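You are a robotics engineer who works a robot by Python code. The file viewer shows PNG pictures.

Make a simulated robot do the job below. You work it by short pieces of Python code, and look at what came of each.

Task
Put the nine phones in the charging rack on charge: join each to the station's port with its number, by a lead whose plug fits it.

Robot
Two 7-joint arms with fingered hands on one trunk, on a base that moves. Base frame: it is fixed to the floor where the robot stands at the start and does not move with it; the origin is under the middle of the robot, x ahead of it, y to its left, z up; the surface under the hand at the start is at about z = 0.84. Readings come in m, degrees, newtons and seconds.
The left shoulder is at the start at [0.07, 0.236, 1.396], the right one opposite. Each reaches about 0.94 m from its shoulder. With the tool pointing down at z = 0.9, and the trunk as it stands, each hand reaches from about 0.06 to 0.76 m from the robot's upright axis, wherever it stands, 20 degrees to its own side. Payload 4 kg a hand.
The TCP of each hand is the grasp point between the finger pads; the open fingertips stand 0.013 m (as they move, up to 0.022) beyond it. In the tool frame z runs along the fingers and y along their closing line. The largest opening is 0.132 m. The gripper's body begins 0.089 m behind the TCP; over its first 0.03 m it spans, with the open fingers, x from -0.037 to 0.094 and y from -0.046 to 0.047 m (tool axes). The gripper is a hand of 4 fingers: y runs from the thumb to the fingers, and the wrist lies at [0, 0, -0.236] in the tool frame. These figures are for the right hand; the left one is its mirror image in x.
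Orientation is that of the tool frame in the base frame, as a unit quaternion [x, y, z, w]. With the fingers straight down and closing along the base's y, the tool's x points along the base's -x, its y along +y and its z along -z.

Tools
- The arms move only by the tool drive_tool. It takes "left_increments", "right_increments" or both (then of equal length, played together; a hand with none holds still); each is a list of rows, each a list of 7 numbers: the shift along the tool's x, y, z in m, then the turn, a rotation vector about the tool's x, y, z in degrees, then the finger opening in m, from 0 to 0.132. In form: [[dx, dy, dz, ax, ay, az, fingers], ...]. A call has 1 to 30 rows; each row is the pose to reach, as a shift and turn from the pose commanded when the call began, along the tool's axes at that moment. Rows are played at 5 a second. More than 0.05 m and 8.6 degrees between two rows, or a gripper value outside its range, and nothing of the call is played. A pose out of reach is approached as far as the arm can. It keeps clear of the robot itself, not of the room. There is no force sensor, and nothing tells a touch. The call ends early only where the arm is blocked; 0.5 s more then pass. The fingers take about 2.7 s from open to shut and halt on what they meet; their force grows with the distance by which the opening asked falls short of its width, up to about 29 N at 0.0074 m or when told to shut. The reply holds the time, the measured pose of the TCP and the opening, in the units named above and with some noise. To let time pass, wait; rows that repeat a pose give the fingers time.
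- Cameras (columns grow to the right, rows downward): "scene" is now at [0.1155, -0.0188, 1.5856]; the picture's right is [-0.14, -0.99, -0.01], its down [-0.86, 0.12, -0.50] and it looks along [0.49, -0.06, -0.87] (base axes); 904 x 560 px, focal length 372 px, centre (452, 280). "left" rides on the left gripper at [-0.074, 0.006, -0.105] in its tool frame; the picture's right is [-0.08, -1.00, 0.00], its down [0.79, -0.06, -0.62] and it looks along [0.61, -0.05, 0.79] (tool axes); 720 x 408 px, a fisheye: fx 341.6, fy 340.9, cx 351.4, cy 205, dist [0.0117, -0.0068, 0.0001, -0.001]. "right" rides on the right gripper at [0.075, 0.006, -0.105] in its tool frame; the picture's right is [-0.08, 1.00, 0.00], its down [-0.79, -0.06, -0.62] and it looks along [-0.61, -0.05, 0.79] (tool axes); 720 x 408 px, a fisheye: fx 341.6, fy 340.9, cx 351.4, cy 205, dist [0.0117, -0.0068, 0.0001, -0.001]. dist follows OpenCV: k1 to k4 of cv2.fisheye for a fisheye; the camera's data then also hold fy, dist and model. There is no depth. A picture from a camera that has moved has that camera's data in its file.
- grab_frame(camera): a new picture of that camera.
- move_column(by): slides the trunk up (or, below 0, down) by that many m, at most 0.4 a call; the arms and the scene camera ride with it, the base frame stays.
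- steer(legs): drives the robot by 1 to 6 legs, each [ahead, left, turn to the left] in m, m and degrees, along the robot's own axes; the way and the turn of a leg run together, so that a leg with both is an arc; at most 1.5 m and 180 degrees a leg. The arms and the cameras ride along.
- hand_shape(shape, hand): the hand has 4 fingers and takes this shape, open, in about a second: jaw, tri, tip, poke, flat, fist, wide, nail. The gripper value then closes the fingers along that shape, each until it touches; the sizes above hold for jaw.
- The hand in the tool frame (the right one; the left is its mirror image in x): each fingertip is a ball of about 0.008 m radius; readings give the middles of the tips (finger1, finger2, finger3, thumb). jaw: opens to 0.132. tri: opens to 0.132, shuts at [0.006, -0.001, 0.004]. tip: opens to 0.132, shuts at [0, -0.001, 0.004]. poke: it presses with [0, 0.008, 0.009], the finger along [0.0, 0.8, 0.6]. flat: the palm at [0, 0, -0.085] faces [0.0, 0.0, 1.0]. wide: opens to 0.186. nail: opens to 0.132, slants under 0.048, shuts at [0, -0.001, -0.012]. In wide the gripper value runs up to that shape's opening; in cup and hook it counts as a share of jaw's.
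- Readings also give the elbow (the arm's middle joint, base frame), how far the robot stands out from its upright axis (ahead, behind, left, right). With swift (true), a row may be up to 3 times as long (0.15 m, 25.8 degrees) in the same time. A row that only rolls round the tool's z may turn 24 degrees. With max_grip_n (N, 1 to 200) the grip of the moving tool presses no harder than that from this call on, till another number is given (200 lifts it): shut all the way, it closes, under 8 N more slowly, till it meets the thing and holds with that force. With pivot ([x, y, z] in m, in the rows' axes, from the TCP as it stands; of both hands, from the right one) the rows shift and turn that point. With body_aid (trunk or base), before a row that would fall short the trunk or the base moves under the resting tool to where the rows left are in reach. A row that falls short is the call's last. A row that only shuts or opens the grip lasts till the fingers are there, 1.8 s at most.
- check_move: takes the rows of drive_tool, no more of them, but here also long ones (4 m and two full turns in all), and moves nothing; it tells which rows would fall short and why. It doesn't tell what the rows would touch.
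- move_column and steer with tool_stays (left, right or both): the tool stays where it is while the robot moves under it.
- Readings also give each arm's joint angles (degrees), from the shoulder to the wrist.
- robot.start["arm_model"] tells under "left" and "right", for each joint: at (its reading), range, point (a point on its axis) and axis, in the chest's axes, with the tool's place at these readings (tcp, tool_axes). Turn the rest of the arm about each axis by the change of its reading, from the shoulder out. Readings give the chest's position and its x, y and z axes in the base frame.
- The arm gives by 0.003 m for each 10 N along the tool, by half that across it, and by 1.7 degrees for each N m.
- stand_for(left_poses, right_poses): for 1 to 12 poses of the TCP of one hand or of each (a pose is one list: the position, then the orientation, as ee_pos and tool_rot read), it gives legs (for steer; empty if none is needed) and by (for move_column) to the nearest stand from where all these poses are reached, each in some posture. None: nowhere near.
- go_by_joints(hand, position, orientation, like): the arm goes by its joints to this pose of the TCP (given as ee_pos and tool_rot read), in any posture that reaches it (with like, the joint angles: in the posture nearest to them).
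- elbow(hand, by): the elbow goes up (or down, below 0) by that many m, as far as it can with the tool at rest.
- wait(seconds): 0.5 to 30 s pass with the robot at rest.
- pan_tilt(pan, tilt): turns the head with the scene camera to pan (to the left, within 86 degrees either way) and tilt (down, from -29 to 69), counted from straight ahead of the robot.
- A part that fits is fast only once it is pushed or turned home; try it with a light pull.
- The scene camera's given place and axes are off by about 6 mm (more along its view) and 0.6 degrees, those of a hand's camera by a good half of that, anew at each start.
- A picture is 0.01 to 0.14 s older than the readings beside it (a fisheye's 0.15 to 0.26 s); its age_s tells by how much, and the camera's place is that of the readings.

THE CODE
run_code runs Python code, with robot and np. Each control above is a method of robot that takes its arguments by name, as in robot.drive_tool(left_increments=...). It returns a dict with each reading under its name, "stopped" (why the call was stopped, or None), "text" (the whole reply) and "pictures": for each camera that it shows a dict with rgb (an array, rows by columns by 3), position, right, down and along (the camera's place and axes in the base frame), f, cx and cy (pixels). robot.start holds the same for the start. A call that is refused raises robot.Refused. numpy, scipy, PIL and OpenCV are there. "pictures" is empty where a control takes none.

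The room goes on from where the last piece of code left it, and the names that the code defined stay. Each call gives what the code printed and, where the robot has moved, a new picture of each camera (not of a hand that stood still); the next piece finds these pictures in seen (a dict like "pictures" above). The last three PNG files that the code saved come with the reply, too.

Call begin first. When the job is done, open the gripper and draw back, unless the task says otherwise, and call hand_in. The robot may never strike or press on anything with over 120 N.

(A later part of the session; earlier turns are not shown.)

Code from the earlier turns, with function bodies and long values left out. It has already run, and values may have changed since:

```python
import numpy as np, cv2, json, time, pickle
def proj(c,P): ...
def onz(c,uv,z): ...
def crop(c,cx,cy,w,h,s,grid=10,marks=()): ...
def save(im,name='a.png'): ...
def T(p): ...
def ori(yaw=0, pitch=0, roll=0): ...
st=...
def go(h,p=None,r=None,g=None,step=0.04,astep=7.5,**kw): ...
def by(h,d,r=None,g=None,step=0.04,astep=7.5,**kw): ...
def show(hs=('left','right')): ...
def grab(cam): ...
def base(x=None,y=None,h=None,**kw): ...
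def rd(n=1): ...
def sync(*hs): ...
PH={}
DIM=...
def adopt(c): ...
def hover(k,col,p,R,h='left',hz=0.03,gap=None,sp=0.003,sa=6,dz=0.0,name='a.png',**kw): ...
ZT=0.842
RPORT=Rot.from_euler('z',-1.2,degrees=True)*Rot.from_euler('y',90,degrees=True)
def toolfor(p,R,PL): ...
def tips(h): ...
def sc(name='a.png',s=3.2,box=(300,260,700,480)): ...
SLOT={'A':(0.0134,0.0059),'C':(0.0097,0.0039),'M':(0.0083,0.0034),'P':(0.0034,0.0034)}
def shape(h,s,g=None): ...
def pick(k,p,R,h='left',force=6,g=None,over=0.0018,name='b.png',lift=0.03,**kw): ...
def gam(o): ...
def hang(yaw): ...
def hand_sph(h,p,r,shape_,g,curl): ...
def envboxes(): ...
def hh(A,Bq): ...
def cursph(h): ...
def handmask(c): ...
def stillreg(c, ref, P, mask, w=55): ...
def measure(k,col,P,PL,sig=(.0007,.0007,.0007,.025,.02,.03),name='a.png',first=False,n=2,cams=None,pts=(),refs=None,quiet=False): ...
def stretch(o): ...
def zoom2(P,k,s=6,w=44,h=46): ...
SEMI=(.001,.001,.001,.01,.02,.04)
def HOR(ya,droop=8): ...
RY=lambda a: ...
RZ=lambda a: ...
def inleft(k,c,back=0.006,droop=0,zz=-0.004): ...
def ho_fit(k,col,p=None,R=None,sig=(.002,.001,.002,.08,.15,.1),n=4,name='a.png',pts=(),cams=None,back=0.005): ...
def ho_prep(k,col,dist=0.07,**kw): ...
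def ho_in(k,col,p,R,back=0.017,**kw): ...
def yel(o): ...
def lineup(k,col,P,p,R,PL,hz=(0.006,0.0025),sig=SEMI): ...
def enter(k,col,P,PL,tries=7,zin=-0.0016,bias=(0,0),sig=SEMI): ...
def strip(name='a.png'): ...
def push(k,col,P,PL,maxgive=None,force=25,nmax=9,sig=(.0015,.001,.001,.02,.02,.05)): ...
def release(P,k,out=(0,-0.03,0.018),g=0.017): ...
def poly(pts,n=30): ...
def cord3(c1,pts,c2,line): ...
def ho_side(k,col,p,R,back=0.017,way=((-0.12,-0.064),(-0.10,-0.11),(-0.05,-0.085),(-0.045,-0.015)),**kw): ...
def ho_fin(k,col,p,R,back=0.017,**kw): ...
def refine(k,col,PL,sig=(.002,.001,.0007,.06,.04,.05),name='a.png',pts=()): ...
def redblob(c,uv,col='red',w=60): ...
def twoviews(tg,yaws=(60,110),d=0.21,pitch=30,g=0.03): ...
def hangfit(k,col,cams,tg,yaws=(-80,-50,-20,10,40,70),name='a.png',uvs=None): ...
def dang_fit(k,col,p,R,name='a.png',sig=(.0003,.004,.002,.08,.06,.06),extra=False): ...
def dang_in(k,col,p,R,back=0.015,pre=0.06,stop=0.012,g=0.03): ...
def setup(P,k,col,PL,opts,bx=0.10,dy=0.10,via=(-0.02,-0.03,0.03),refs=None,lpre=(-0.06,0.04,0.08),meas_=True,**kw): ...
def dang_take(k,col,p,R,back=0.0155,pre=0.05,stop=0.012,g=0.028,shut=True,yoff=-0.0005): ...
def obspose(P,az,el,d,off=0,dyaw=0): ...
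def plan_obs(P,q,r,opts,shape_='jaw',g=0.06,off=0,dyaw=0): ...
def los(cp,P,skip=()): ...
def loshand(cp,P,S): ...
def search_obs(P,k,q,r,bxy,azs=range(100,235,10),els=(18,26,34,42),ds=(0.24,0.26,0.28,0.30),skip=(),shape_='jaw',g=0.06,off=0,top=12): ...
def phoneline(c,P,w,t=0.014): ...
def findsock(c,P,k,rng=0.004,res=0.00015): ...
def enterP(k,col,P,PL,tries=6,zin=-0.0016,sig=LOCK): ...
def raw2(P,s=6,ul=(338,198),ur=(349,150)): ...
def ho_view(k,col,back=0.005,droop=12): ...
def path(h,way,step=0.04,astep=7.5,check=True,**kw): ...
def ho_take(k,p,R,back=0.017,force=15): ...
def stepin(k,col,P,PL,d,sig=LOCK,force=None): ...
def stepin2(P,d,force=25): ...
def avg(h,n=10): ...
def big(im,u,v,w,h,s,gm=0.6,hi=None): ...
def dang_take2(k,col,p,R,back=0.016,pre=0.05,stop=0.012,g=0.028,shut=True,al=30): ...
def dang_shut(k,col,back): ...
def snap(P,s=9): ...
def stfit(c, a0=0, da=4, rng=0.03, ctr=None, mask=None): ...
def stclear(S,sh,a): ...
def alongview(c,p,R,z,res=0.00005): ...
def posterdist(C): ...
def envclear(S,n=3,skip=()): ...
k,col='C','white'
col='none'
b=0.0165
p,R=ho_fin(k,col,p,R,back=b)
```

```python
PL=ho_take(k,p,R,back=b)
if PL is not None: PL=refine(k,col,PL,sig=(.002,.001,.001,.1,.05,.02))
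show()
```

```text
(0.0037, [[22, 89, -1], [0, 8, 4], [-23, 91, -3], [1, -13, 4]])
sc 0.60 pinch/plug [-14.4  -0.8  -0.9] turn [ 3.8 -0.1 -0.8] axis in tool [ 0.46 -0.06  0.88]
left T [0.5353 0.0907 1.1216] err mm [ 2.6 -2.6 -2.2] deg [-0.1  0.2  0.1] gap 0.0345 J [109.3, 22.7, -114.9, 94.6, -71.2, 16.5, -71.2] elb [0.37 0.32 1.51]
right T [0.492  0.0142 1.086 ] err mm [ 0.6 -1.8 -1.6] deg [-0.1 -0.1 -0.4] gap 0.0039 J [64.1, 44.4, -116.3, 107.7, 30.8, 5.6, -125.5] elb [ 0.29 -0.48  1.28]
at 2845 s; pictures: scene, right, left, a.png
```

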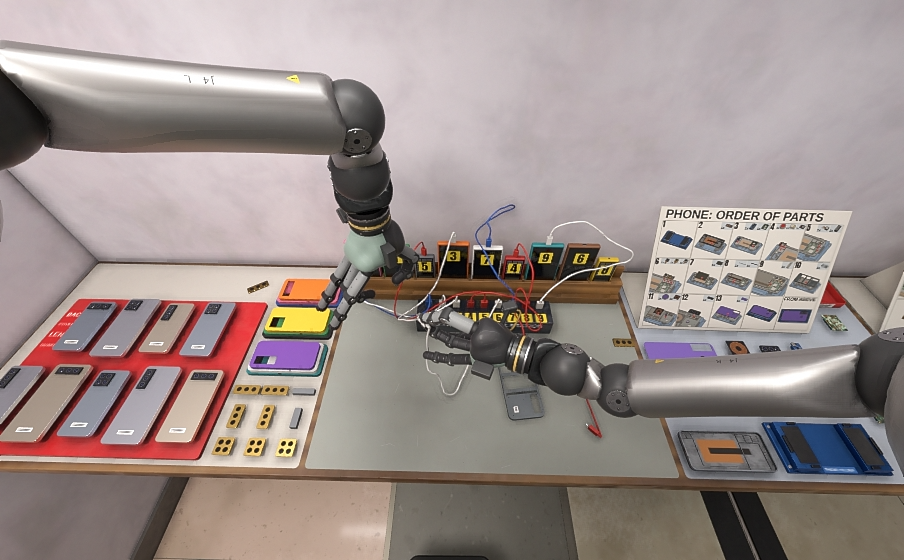

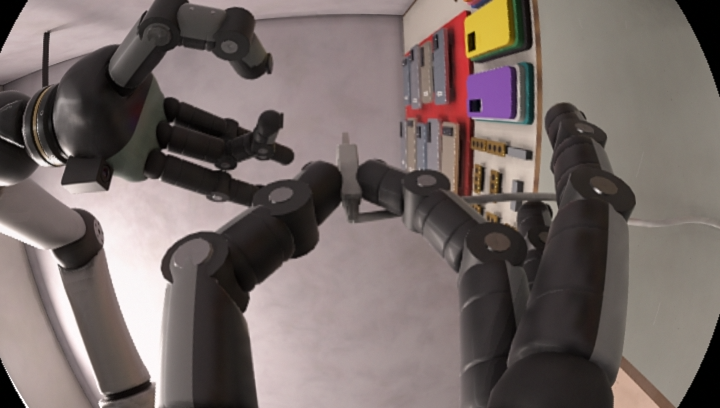

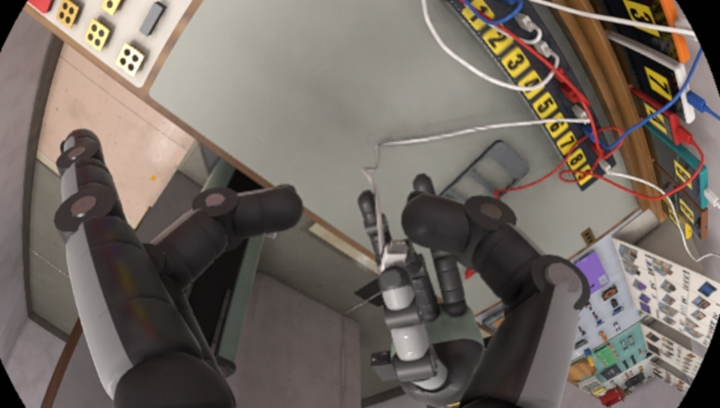

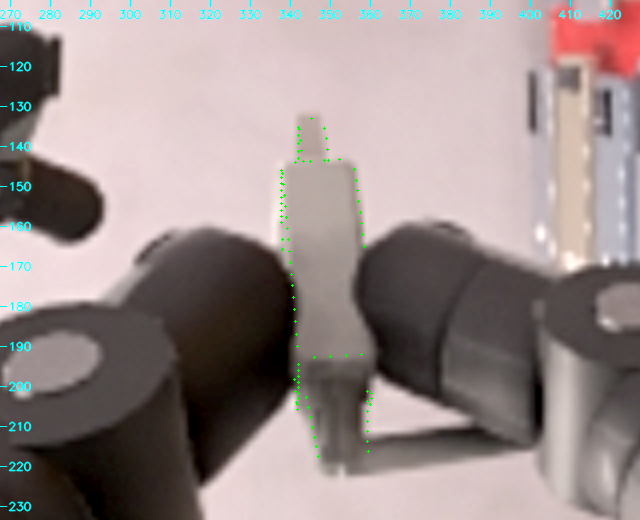

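```python
P=PH[6]; st.Rt=RPORT; q,r=toolfor(P+[0,0,DIM[k]['l']+0.013],st.Rt,PL); print(q)
print(envclear(hand_sph('right',q-[0,0,0.013+DIM[k]['l']],r,'tip',0.016,None),3,('ph6',)))
pl,rl=obspose(P+[0,0,0.012],146,27,0.277); sync(); print(pl, hh(hand_sph('left',pl,rl,'jaw',0.06,1),hand_sph('right',q,r,'tip',0.003,1)),envclear(hand_sph('left',pl,rl,'jaw',0.06,1),2))
by('left',[0,0.02,0.05]); go('right',[0.53,-0.17,1.12],r,step=0.025,astep=6); go('right',[0.56,P[1]-0.005,1.12],r,step=0.02)
go('left',[0.55,-0.08,1.21],rl,step=0.03); shape('left','jaw',0.06)
print(base(0.14,P[1]+0.07,0,tool_stays='both')); sync()
go('right',q+[-0.10,0,0.004],r,step=0.015); cR=look('right'); cS=sc('a.png',s=4,box=(320,220,620,450)); show()
```

```text
[ 0.7604 -0.3407  1.0641]
[(21, 'poster'), (38, 'ph9'), (42, 'wall')]
[ 0.6518 -0.2572  1.1001] 30 [(82, 'plug_ph9'), (95, 'ph9')]
[ 0.1036 -0.2074 -0.2   ]
left T [ 0.5479 -0.0686  1.2118] err mm [ 0.7  0.9 -0.3] deg [-0.1  0.  -0. ] gap 0.0603 J [109.9, 52.6, -91.5, 141.4, -75.2, -2.4, 56.7] elb [0.4  0.28 1.49]
right T [ 0.6612 -0.3407  1.0707] err mm [0.8 0.1 2.6] deg [-0.   0.1  0.2] gap 0.0039 J [98.6, 40.3, -114.1, 91.7, -51.7, 26.6, -37.7] elb [ 0.45 -0.65  1.44]
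at 2869 s; pictures: scene, right, left, a.png
```

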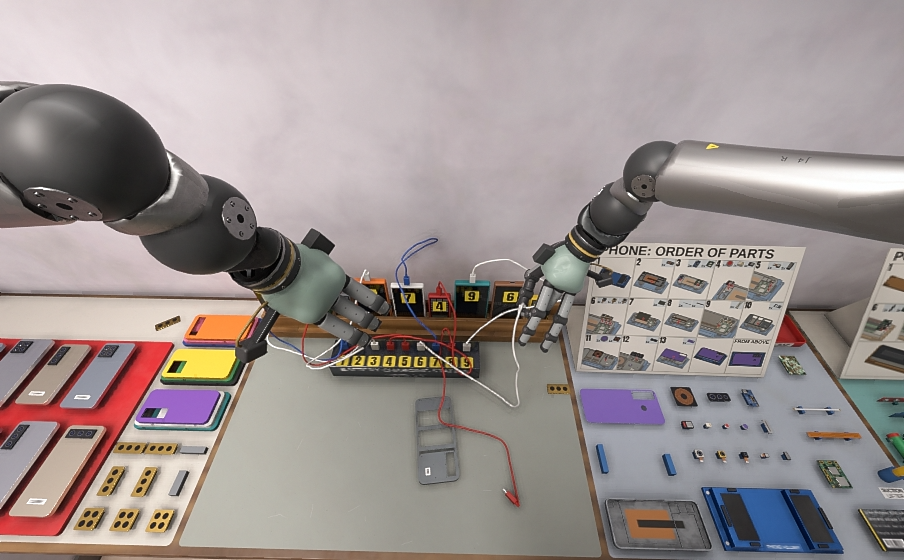

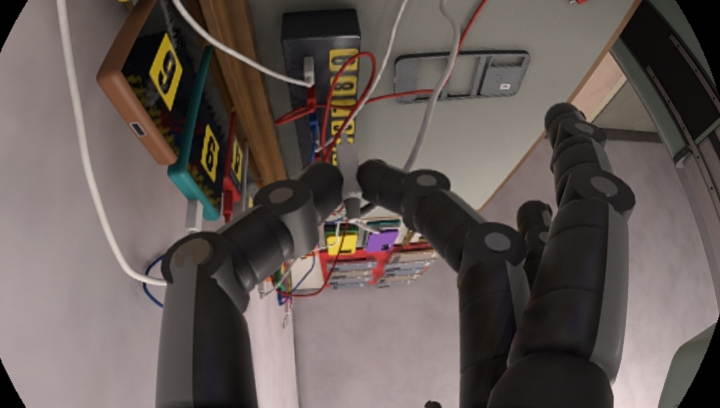

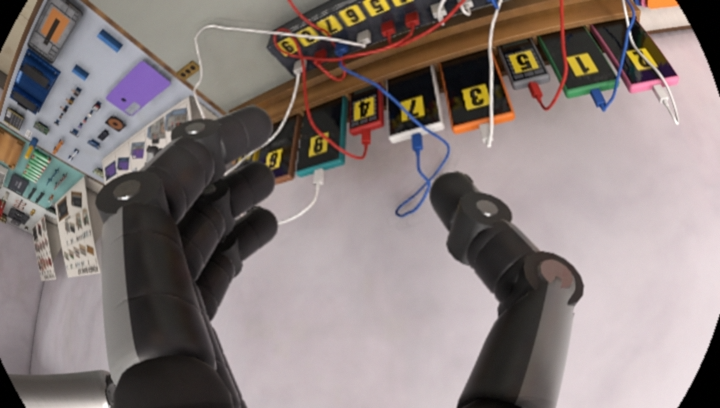

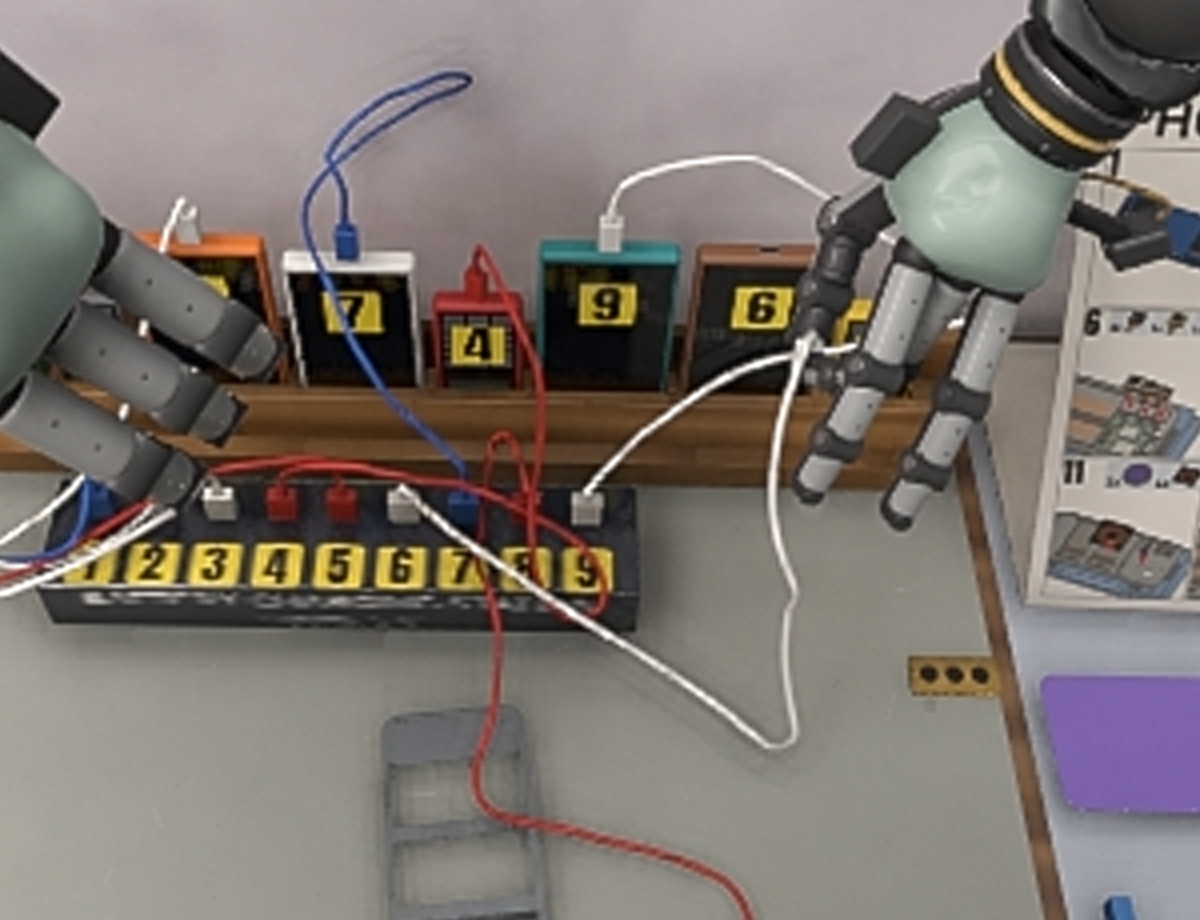

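```python
go('left',pl+[-0.04,0.08,0.07],rl,step=0.025); print(base(0.135,-0.26,0,tool_stays='both')); sync()
go('right',q+[-0.045,0,0.002],r,step=0.008); c1=look('right')
go('right',q,r,step=0.006)
path('left',[(pl+[-0.02,0.03,0.03],rl,None),(pl,rl,None)],step=0.015); adopt(look('right'))
rd(); cams=[grab(h,2) for h in ('left','right')]
save(np.hstack([stretch(crop(cc,*proj(cc,P+[0,0,0.010]),w,w,600/w,10)) for cc,w in zip(cams,(70,100))]),'a.png'); save(c1['rgb'],'b.png'); show()
```

```text
[ 0.1342 -0.2637  0.    ]
left T [ 0.6511 -0.2588  1.0987] err mm [-0.7 -1.6 -1.4] deg [-0.1 -0.1 -0.2] gap 0.0603 J [97.3, 24.7, -103.3, 116.6, -63.7, -19.9, 54.9] elb [0.53 0.09 1.45]
right T [ 0.7585 -0.3422  1.0638] err mm [-0.5  0.5  0.4] deg [ 0.   0.1 -0. ] gap 0.0039 J [96.2, 25.1, -115.6, 72.1, -50.0, 33.5, -38.6] elb [ 0.53 -0.62  1.44]
at 2880 s; pictures: scene, right, left, a.png, b.png
```

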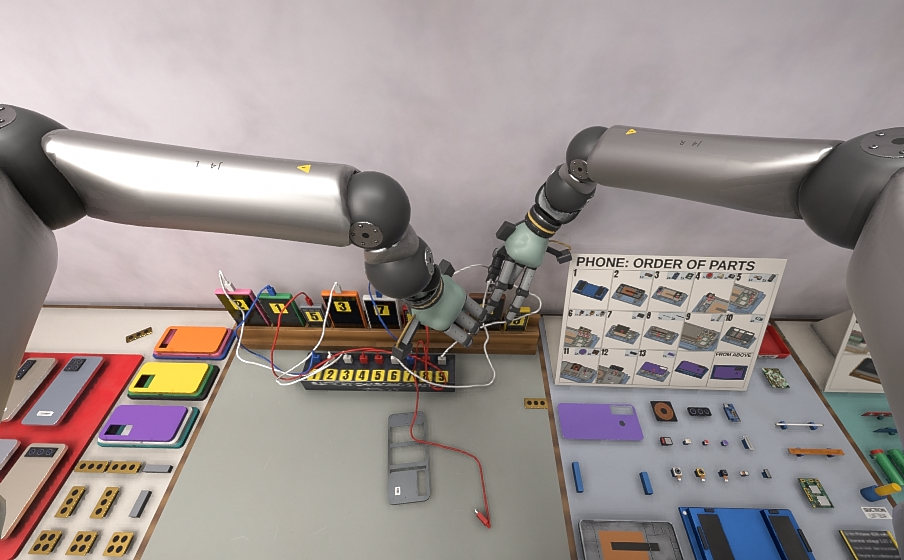

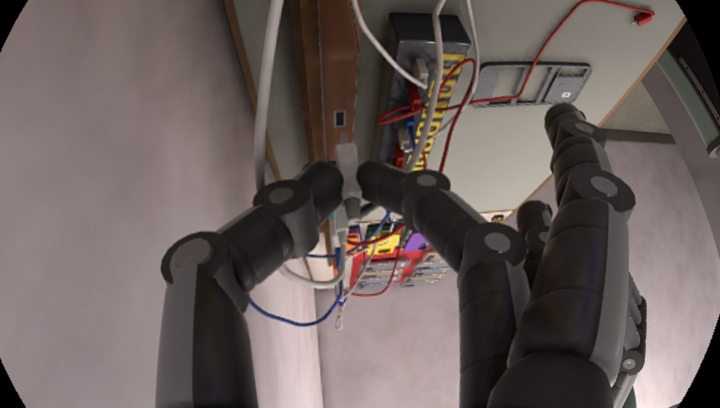

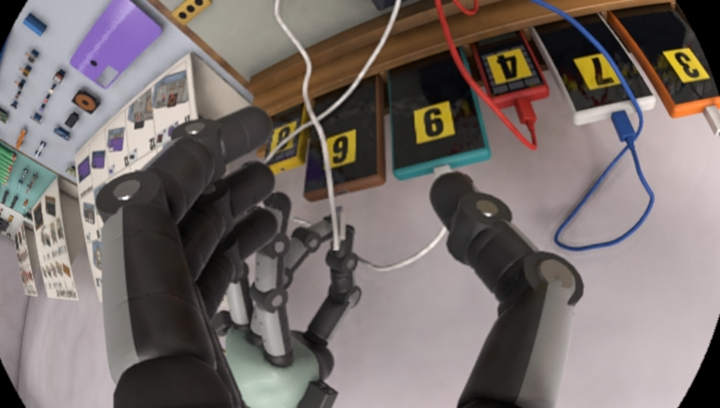

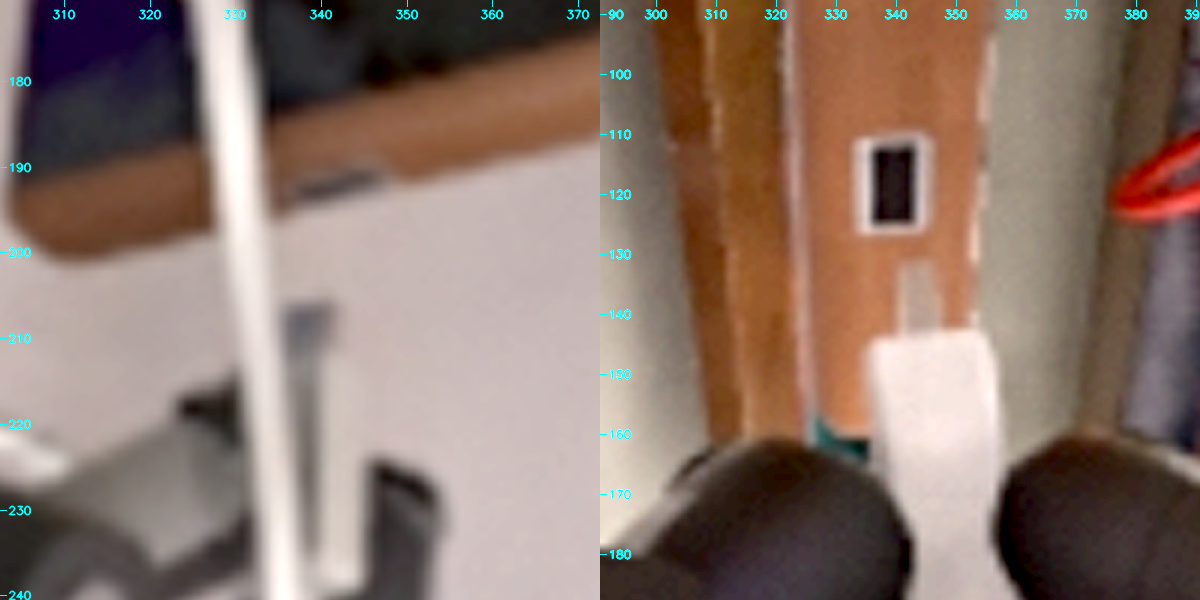

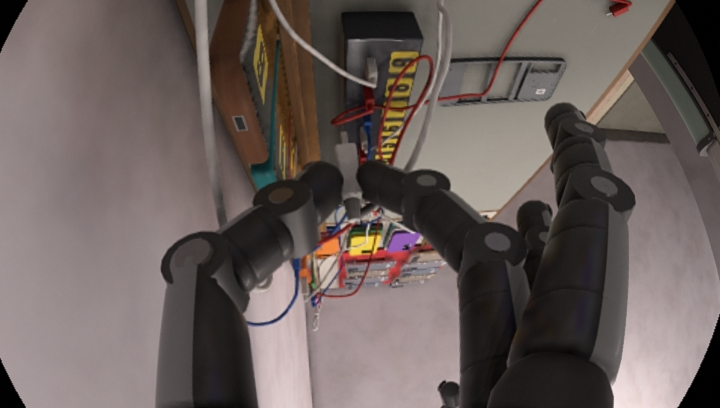

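```python
pl,rl=obspose(P+[0,0,0.012],138,27,0.275); SL=hand_sph('left',pl,rl,'jaw',0.06,1); print(hh(SL,cursph('right')),envclear(SL,2))
go('left',pl,rl,step=0.01); adopt(look('right'))
rd(); cams=[grab(h,2) for h in ('left','right')]
save(np.hstack([stretch(crop(cc,*proj(cc,P+[0,0,0.010]),w,w,600/w,10)) for cc,w in zip(cams,(70,100))]),'a.png')
```

```text
35 [(69, 'plug_ph9'), (81, 'ph9')]
at 2883 s; pictures: scene, left, a.png
```

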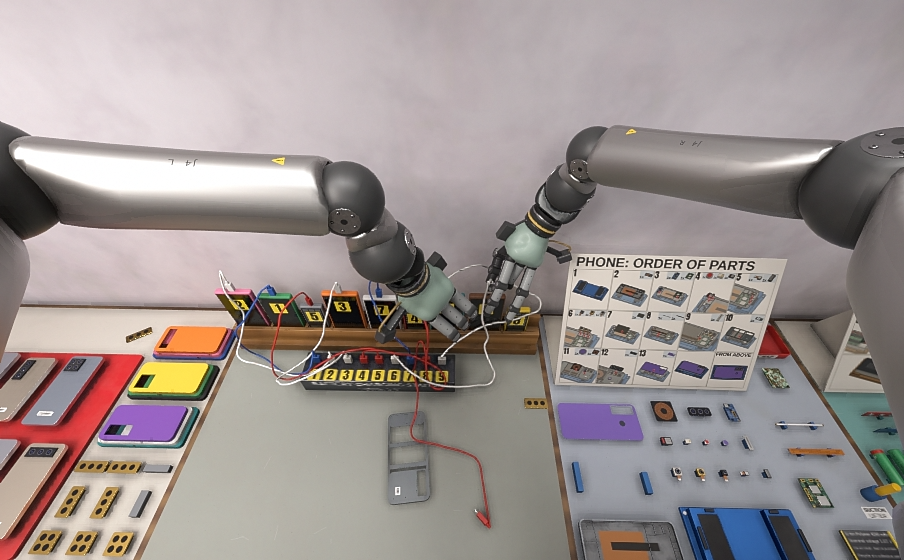

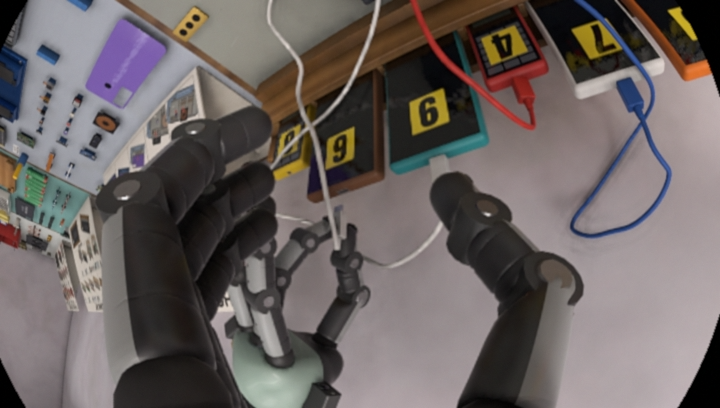

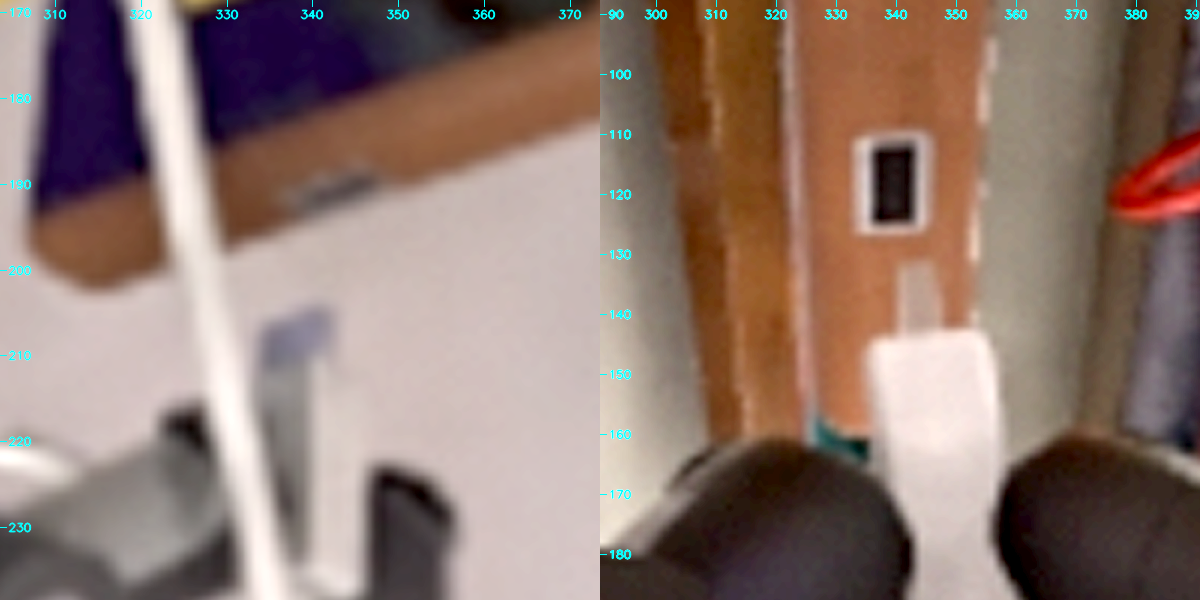

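```python
st.sockuv={'right':(339.7,118.3),'left':(342.6,190.9)}
p,R,PL=measure(k,col,P,PL,sig=(.0015,.002,.001,.10,.05,.08),first=True,n=4,cams=cams); st.sockuv={}
Q=np.array([onz(st.cr,np.array(uv),P[2]) for uv in [(333.5,110.7),(345.4,110.0),(345.7,126.1),(334.0,126.7)]])
for a_,b_ in ((0,3),(1,2)): d=Q[b_]-Q[a_]; print(np.degrees(np.arctan2(d[1],d[0]))-90,np.linalg.norm(d))
print(np.linalg.norm(Q[0]-Q[1]))
```

```text
l 0.99 [ 2.  -4.7] r 0.99 [0.1 0.7]  | sc 1.14 tip [-0.4 -3.9 13.4] rot [-2.5 -1.8 -1.7] pinch/plug [-15.2  -1.4  -1. ] give [-0.4  0.2  0.3]
-0.5479140627234784 0.011276781620009146
0.6301535367968256 0.011369229989781151
0.005108795997409629
at 2883 s; pictures: a.png
```

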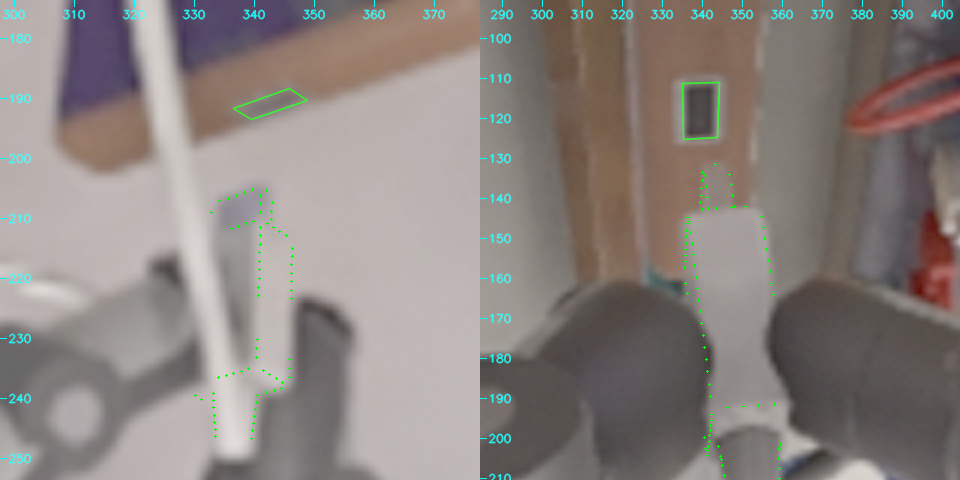

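```python
st.Rt=hang(-0.3)
p,R,PL=lineup(k,col,P,p,R,PL,hz=(0.007,0.003)); st.ims=[]; snap(P,8); strip('b.png'); save(gam(st.ov),'a.png')
```

```text
du [ 1.  -1.3] l 0.71 [ 3.1 -6.7] r 0.89 [-0.8  1.4]  | sc 1.20 tip [ 0.  -1.4  7.8] rot [-1.7 -0.1 -0.1] pinch/plug [-14.8  -1.4  -1. ] give [ 1.6 -0.8 -0.4]
du [-0.3 -0.2] l 0.39 [ 2.  -4.8] r 0.85 [-0.3  1.7]  | sc 1.19 tip [0.3 1.1 2.8] rot [-1.9 -0.3 -0.1] pinch/plug [-14.   -0.3  -1.1] give [ 0.7  1.2 -0.7]
give [ 0.7  1.2 -0.7] z 1051.4
at 2886 s; pictures: scene, right, b.png, a.png
```

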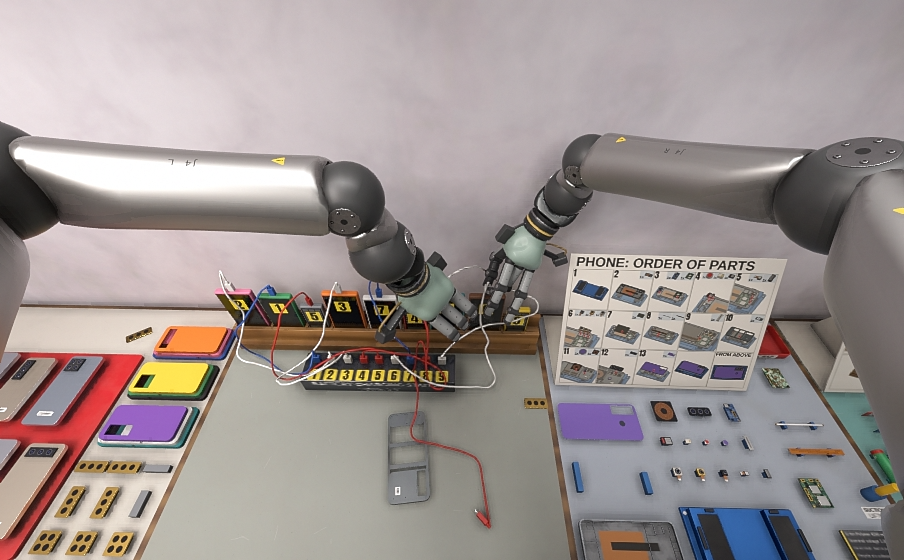

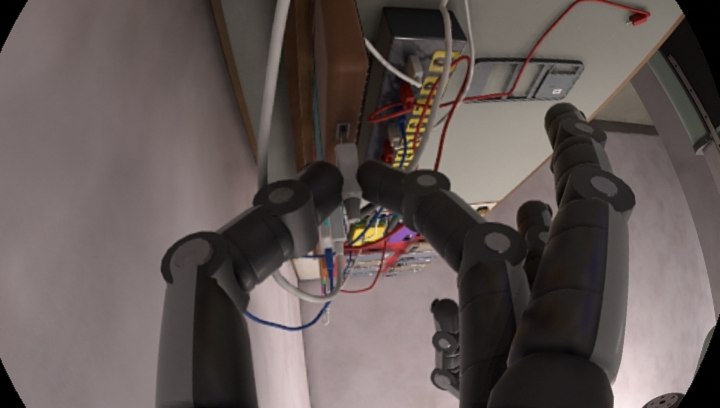

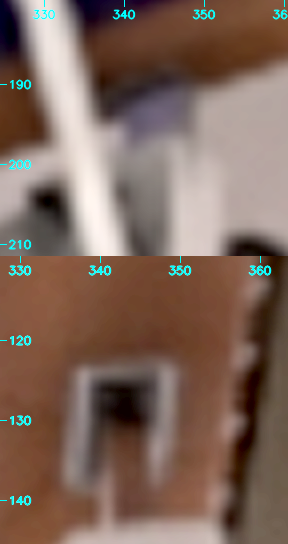

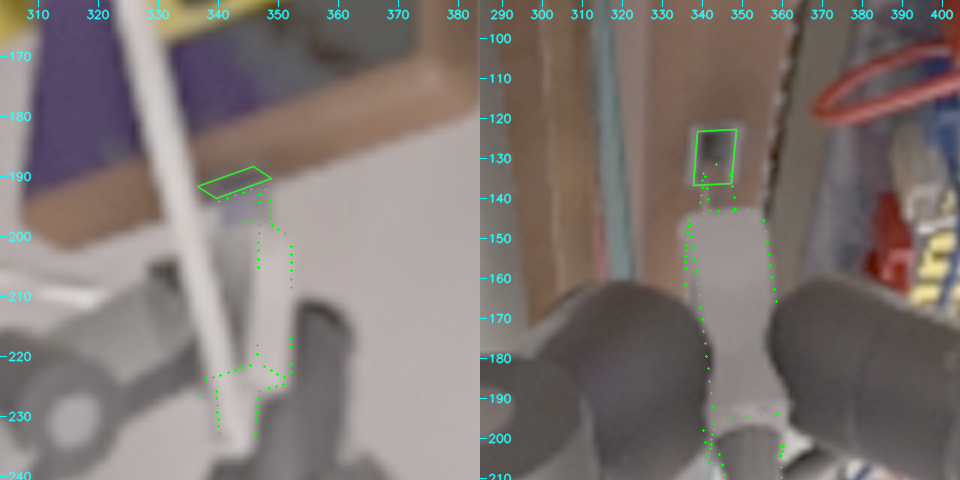

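```python
by('right',[0,-0.0008,-0.002]); snap(P,8)
by('right',[0,0,-0.0013]); snap(P,8)
strip('b.png')
```

```text
give [ 0.2 -0.5 -0.3] z 1049.8
give [ 1.5 -1.3 -0.5] z 1048.3
at 2888 s; pictures: scene, b.png
```

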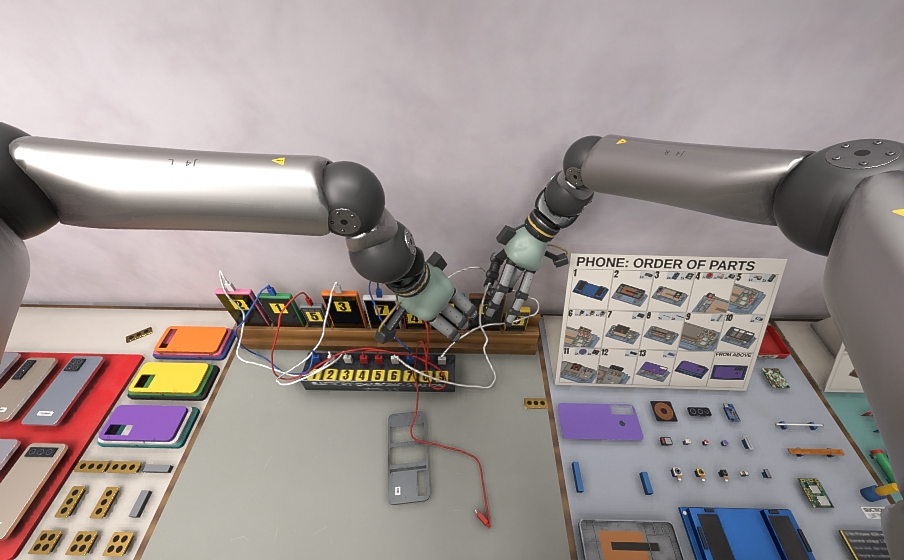

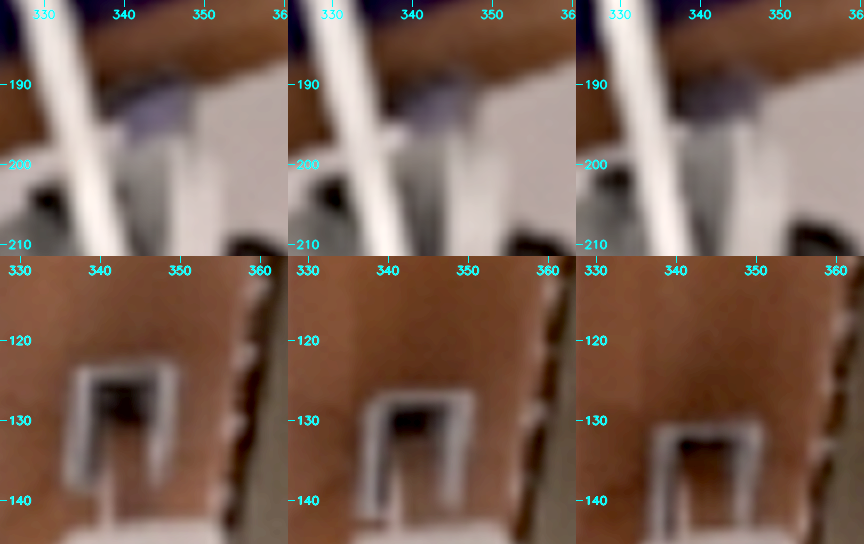

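```python
st.ims=st.ims[-1:]
for i in range(3):
    by('right',[0,0,-0.0015],max_grip_n=25); snap(P,8)
strip('b.png')
```

```text
give [ 1.4 -0.8  0.5] z 1047.8
give [ 1.3 -0.9  2. ] z 1047.8
give [1.6 0.3 3.6] z 1047.9
at 2891 s; pictures: scene, b.png
```

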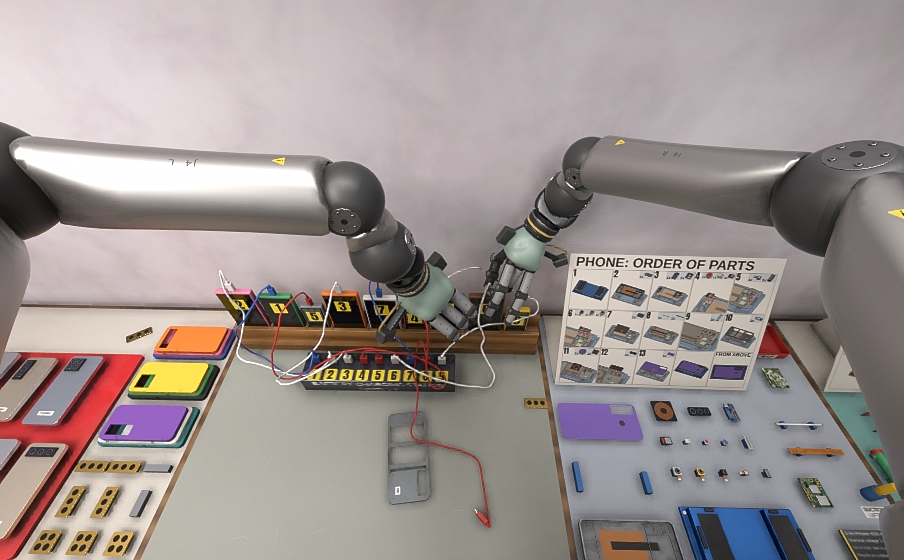

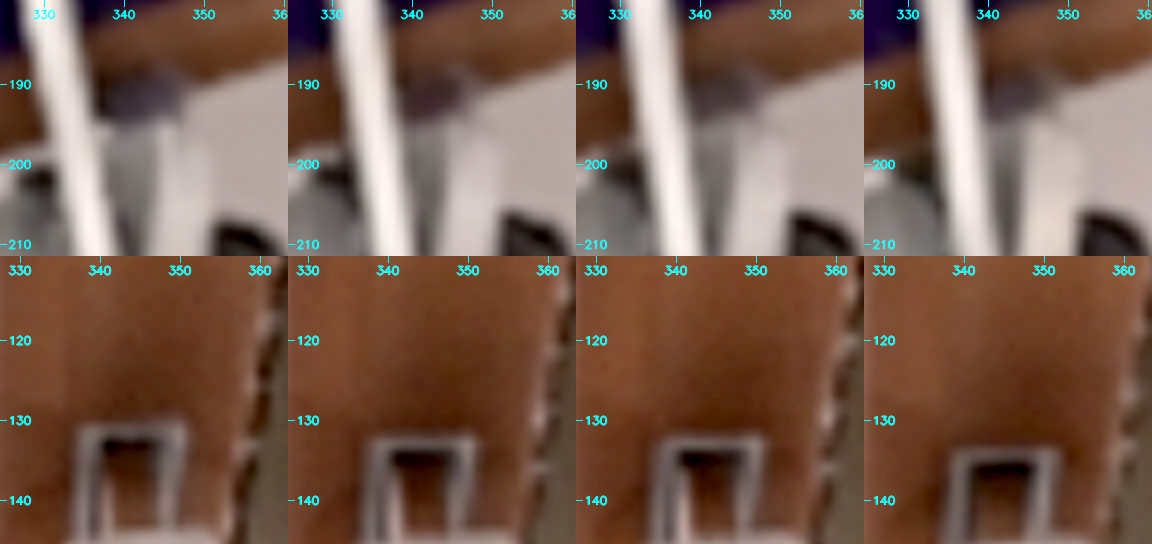

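```python
import inspect
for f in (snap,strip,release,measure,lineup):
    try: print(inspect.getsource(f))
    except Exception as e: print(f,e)
cl=grab('left',3); cr=grab('right',3)
print(proj(cl,P),proj(cr,P))
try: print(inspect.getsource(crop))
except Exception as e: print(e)
```

```text
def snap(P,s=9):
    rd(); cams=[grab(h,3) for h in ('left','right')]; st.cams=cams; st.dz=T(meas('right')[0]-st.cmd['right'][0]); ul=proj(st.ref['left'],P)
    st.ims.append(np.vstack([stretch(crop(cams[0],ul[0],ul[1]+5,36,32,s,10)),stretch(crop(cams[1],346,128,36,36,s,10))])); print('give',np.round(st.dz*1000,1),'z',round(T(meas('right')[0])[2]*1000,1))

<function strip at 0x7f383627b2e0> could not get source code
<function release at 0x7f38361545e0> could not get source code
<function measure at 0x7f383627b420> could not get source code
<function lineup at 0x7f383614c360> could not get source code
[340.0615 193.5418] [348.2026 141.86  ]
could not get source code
at 2891 s; pictures: none, as the robot has not moved
```

```python
import subprocess,glob,re
src=''
for i in range(1,24):
    try: src+=open(f'/workdir/runs/start0/lib{i}.py').read()+'\n'
    except Exception as e: pass
def getdef(n):
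    ms=list(re.finditer(r'^def '+n+r'\(.*?(?=^\S)',src+'\nX',re.S|re.M))
    return ms[-1].group(0) if ms else None
for n in ('crop','strip','release','measure','lineup','by','stretch','toolfor','hang'):
    print(getdef(n))
```

```text
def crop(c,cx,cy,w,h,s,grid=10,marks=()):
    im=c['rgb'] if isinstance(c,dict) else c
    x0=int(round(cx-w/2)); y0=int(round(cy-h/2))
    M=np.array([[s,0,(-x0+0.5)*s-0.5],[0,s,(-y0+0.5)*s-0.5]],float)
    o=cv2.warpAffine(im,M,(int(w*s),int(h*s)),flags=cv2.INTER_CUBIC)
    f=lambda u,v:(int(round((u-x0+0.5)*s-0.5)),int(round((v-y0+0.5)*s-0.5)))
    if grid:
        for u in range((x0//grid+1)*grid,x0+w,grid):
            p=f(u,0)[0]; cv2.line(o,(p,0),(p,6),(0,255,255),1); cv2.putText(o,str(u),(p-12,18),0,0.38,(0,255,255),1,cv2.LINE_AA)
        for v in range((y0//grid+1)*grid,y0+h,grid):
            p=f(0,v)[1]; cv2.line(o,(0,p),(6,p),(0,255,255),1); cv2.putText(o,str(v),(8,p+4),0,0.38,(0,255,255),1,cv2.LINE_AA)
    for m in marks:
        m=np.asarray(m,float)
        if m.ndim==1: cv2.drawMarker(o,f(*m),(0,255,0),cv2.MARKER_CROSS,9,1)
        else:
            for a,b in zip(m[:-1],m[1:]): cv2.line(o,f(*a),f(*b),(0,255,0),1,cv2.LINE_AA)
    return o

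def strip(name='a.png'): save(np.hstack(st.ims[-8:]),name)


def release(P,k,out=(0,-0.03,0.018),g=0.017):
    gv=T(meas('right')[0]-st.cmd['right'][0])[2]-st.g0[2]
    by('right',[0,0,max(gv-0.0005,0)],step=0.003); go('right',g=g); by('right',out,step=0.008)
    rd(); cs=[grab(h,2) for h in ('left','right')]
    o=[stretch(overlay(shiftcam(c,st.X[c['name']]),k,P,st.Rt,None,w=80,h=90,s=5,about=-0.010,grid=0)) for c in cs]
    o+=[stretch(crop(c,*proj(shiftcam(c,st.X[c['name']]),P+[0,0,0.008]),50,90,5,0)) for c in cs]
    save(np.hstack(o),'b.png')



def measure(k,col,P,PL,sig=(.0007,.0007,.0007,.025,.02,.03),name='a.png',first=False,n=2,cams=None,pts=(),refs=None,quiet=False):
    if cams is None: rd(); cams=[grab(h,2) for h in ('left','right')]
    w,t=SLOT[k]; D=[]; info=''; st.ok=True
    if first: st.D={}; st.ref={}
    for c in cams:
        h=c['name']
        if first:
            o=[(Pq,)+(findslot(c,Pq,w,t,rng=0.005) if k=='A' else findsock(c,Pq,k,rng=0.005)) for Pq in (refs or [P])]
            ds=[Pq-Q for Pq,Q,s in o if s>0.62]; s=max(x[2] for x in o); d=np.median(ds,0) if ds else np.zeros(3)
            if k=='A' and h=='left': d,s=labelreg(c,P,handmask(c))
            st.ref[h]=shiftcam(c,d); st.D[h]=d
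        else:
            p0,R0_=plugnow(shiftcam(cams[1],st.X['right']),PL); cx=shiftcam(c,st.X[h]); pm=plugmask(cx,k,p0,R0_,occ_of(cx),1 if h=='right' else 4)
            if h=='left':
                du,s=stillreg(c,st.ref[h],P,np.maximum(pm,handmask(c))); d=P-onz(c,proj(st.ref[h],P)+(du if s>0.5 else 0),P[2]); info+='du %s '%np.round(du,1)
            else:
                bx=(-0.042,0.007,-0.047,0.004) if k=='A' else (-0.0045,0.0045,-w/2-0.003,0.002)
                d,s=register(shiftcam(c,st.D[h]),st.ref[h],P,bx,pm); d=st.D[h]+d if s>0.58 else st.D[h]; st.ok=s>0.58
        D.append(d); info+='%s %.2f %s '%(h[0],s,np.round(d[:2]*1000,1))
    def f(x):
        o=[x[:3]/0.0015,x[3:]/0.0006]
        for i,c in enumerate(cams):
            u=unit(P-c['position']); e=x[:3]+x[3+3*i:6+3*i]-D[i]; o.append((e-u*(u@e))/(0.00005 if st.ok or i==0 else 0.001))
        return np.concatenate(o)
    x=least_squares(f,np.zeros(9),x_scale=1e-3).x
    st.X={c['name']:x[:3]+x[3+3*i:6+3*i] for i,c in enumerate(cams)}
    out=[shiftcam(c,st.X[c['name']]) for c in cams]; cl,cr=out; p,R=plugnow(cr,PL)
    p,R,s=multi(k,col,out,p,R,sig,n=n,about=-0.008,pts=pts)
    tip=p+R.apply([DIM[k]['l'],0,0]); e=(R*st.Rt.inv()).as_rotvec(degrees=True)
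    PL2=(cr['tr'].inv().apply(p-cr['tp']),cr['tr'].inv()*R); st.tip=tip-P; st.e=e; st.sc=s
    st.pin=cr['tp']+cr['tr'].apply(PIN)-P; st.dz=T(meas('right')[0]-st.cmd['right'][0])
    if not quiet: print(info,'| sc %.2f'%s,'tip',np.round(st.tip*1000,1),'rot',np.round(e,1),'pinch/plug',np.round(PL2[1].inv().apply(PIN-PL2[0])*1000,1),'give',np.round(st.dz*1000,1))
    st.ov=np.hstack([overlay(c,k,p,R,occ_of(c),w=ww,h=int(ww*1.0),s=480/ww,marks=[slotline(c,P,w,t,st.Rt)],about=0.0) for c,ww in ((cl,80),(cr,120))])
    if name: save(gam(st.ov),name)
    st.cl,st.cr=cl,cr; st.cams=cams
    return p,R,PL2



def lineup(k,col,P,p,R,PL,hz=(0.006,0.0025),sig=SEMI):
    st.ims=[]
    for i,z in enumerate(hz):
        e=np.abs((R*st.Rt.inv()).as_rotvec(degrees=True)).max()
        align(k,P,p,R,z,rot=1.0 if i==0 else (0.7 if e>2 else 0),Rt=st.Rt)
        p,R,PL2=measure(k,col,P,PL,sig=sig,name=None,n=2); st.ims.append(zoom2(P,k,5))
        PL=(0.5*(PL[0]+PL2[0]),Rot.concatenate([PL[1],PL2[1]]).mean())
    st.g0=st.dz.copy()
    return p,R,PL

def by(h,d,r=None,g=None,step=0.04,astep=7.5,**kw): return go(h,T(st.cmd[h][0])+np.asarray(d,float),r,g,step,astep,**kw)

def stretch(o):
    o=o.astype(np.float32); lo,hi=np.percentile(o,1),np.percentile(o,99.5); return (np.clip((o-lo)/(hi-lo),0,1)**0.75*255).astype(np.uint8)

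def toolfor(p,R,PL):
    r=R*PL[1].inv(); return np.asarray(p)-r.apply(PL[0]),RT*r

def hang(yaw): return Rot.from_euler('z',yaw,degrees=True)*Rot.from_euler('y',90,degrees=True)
at 2891 s; pictures: none, as the robot has not moved
```

```python
save(np.hstack([stretch(crop(cl,342,205,70,80,8,10)),stretch(crop(cr,346,145,70,80,8,10))]),'a.png')
save(np.vstack([cl['rgb'],cr['rgb']]),'b.png')
print(st.g0, st.dz, DIM['C'], SLOT['C'], PL[0], T(st.cmd['right'][0]))
print(getdef('align'), getdef('zoom2'))
```

```text
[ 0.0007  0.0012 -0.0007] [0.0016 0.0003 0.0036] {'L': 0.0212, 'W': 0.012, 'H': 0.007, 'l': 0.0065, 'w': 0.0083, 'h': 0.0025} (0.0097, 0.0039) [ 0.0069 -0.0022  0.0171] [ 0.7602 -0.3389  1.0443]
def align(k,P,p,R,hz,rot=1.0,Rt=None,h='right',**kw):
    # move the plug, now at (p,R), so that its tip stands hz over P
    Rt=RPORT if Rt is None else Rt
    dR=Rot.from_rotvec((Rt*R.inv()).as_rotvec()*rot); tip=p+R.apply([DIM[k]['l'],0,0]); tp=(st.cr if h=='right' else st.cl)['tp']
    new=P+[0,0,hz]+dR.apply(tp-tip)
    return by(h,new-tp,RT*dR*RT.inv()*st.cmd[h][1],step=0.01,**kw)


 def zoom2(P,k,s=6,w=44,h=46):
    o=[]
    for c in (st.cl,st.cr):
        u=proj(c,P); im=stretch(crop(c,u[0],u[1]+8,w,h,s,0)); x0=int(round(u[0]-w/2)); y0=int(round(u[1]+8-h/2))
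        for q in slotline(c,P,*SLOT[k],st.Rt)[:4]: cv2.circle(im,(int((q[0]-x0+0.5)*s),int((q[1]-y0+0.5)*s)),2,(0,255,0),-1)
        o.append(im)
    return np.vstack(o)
at 2891 s; pictures: a.png, b.png
```

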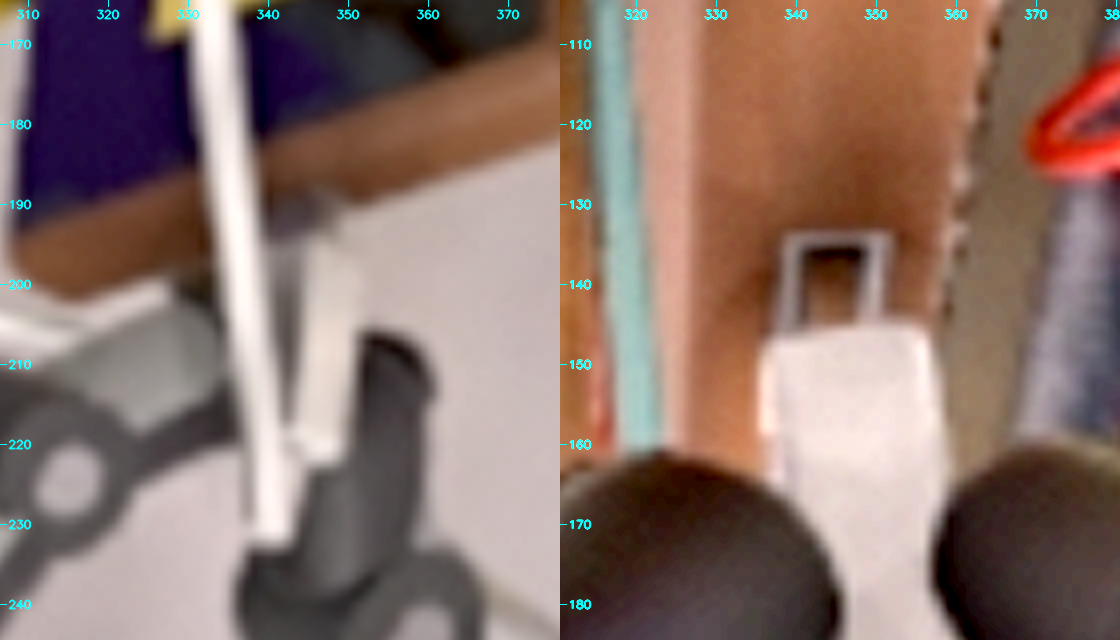

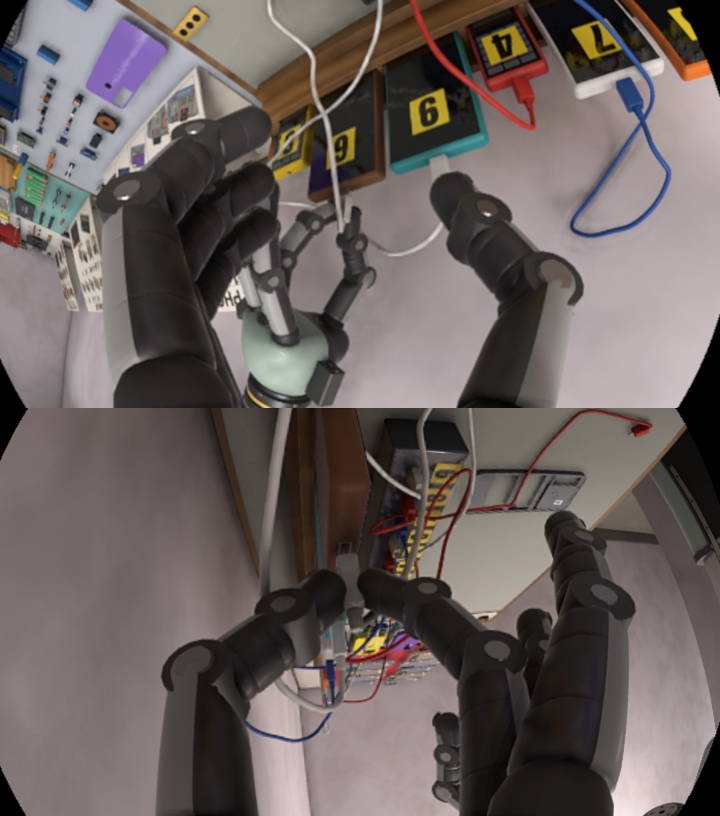

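```python
p,R,PL2=measure(k,col,P,PL,sig=SEMI,name=None,n=2); z1=zoom2(P,k,8)
by('right',[0,0,0.004],step=0.003); snap(P,8)
p,R,PL2=measure(k,col,P,PL,sig=SEMI,name='a.png',n=2); z2=zoom2(P,k,8)
by('right',[0,0,0.002],step=0.003); snap(P,8)
p,R,PL2=measure(k,col,P,PL,sig=SEMI,name='a.png',n=2); z3=zoom2(P,k,8)
save(np.hstack([z1,z2,z3]),'b.png'); strip('c.png')
```

```text
du [ 0.7 -0.1] l 0.62 [ 2.  -4.9] r 0.45 [0.1 0.7]  | sc 1.04 tip [ 1.6 -1.  -0.7] rot [-0.3 -1.5 -0.2] pinch/plug [-13.6  -0.5  -0.5] give [1.6 0.3 3.6]
give [0.7 0.1 0.7] z 1049.0
du [-0.  -0.2] l 0.63 [ 2.2 -4.8] r 0.65 [-0.1  0.2]  | sc 1.11 tip [ 0.5 -0.5 -0.6] rot [-2.6 -1.6 -0.5] pinch/plug [-14.6  -1.5  -0.5] give [0.7 0.1 0.7]
give [ 0.6  1.3 -0.3] z 1050.0
du [0.2 0.3] l 0.60 [ 1.4 -4.4] r 0.42 [0.1 0.7]  | sc 1.03 tip [ 0.9  0.  -0. ] rot [-2.2 -1.3 -0.4] pinch/plug [-14.3  -0.8  -0.6] give [ 0.6  1.3 -0.3]
at 2894 s; pictures: scene, a.png, b.png, c.png
```

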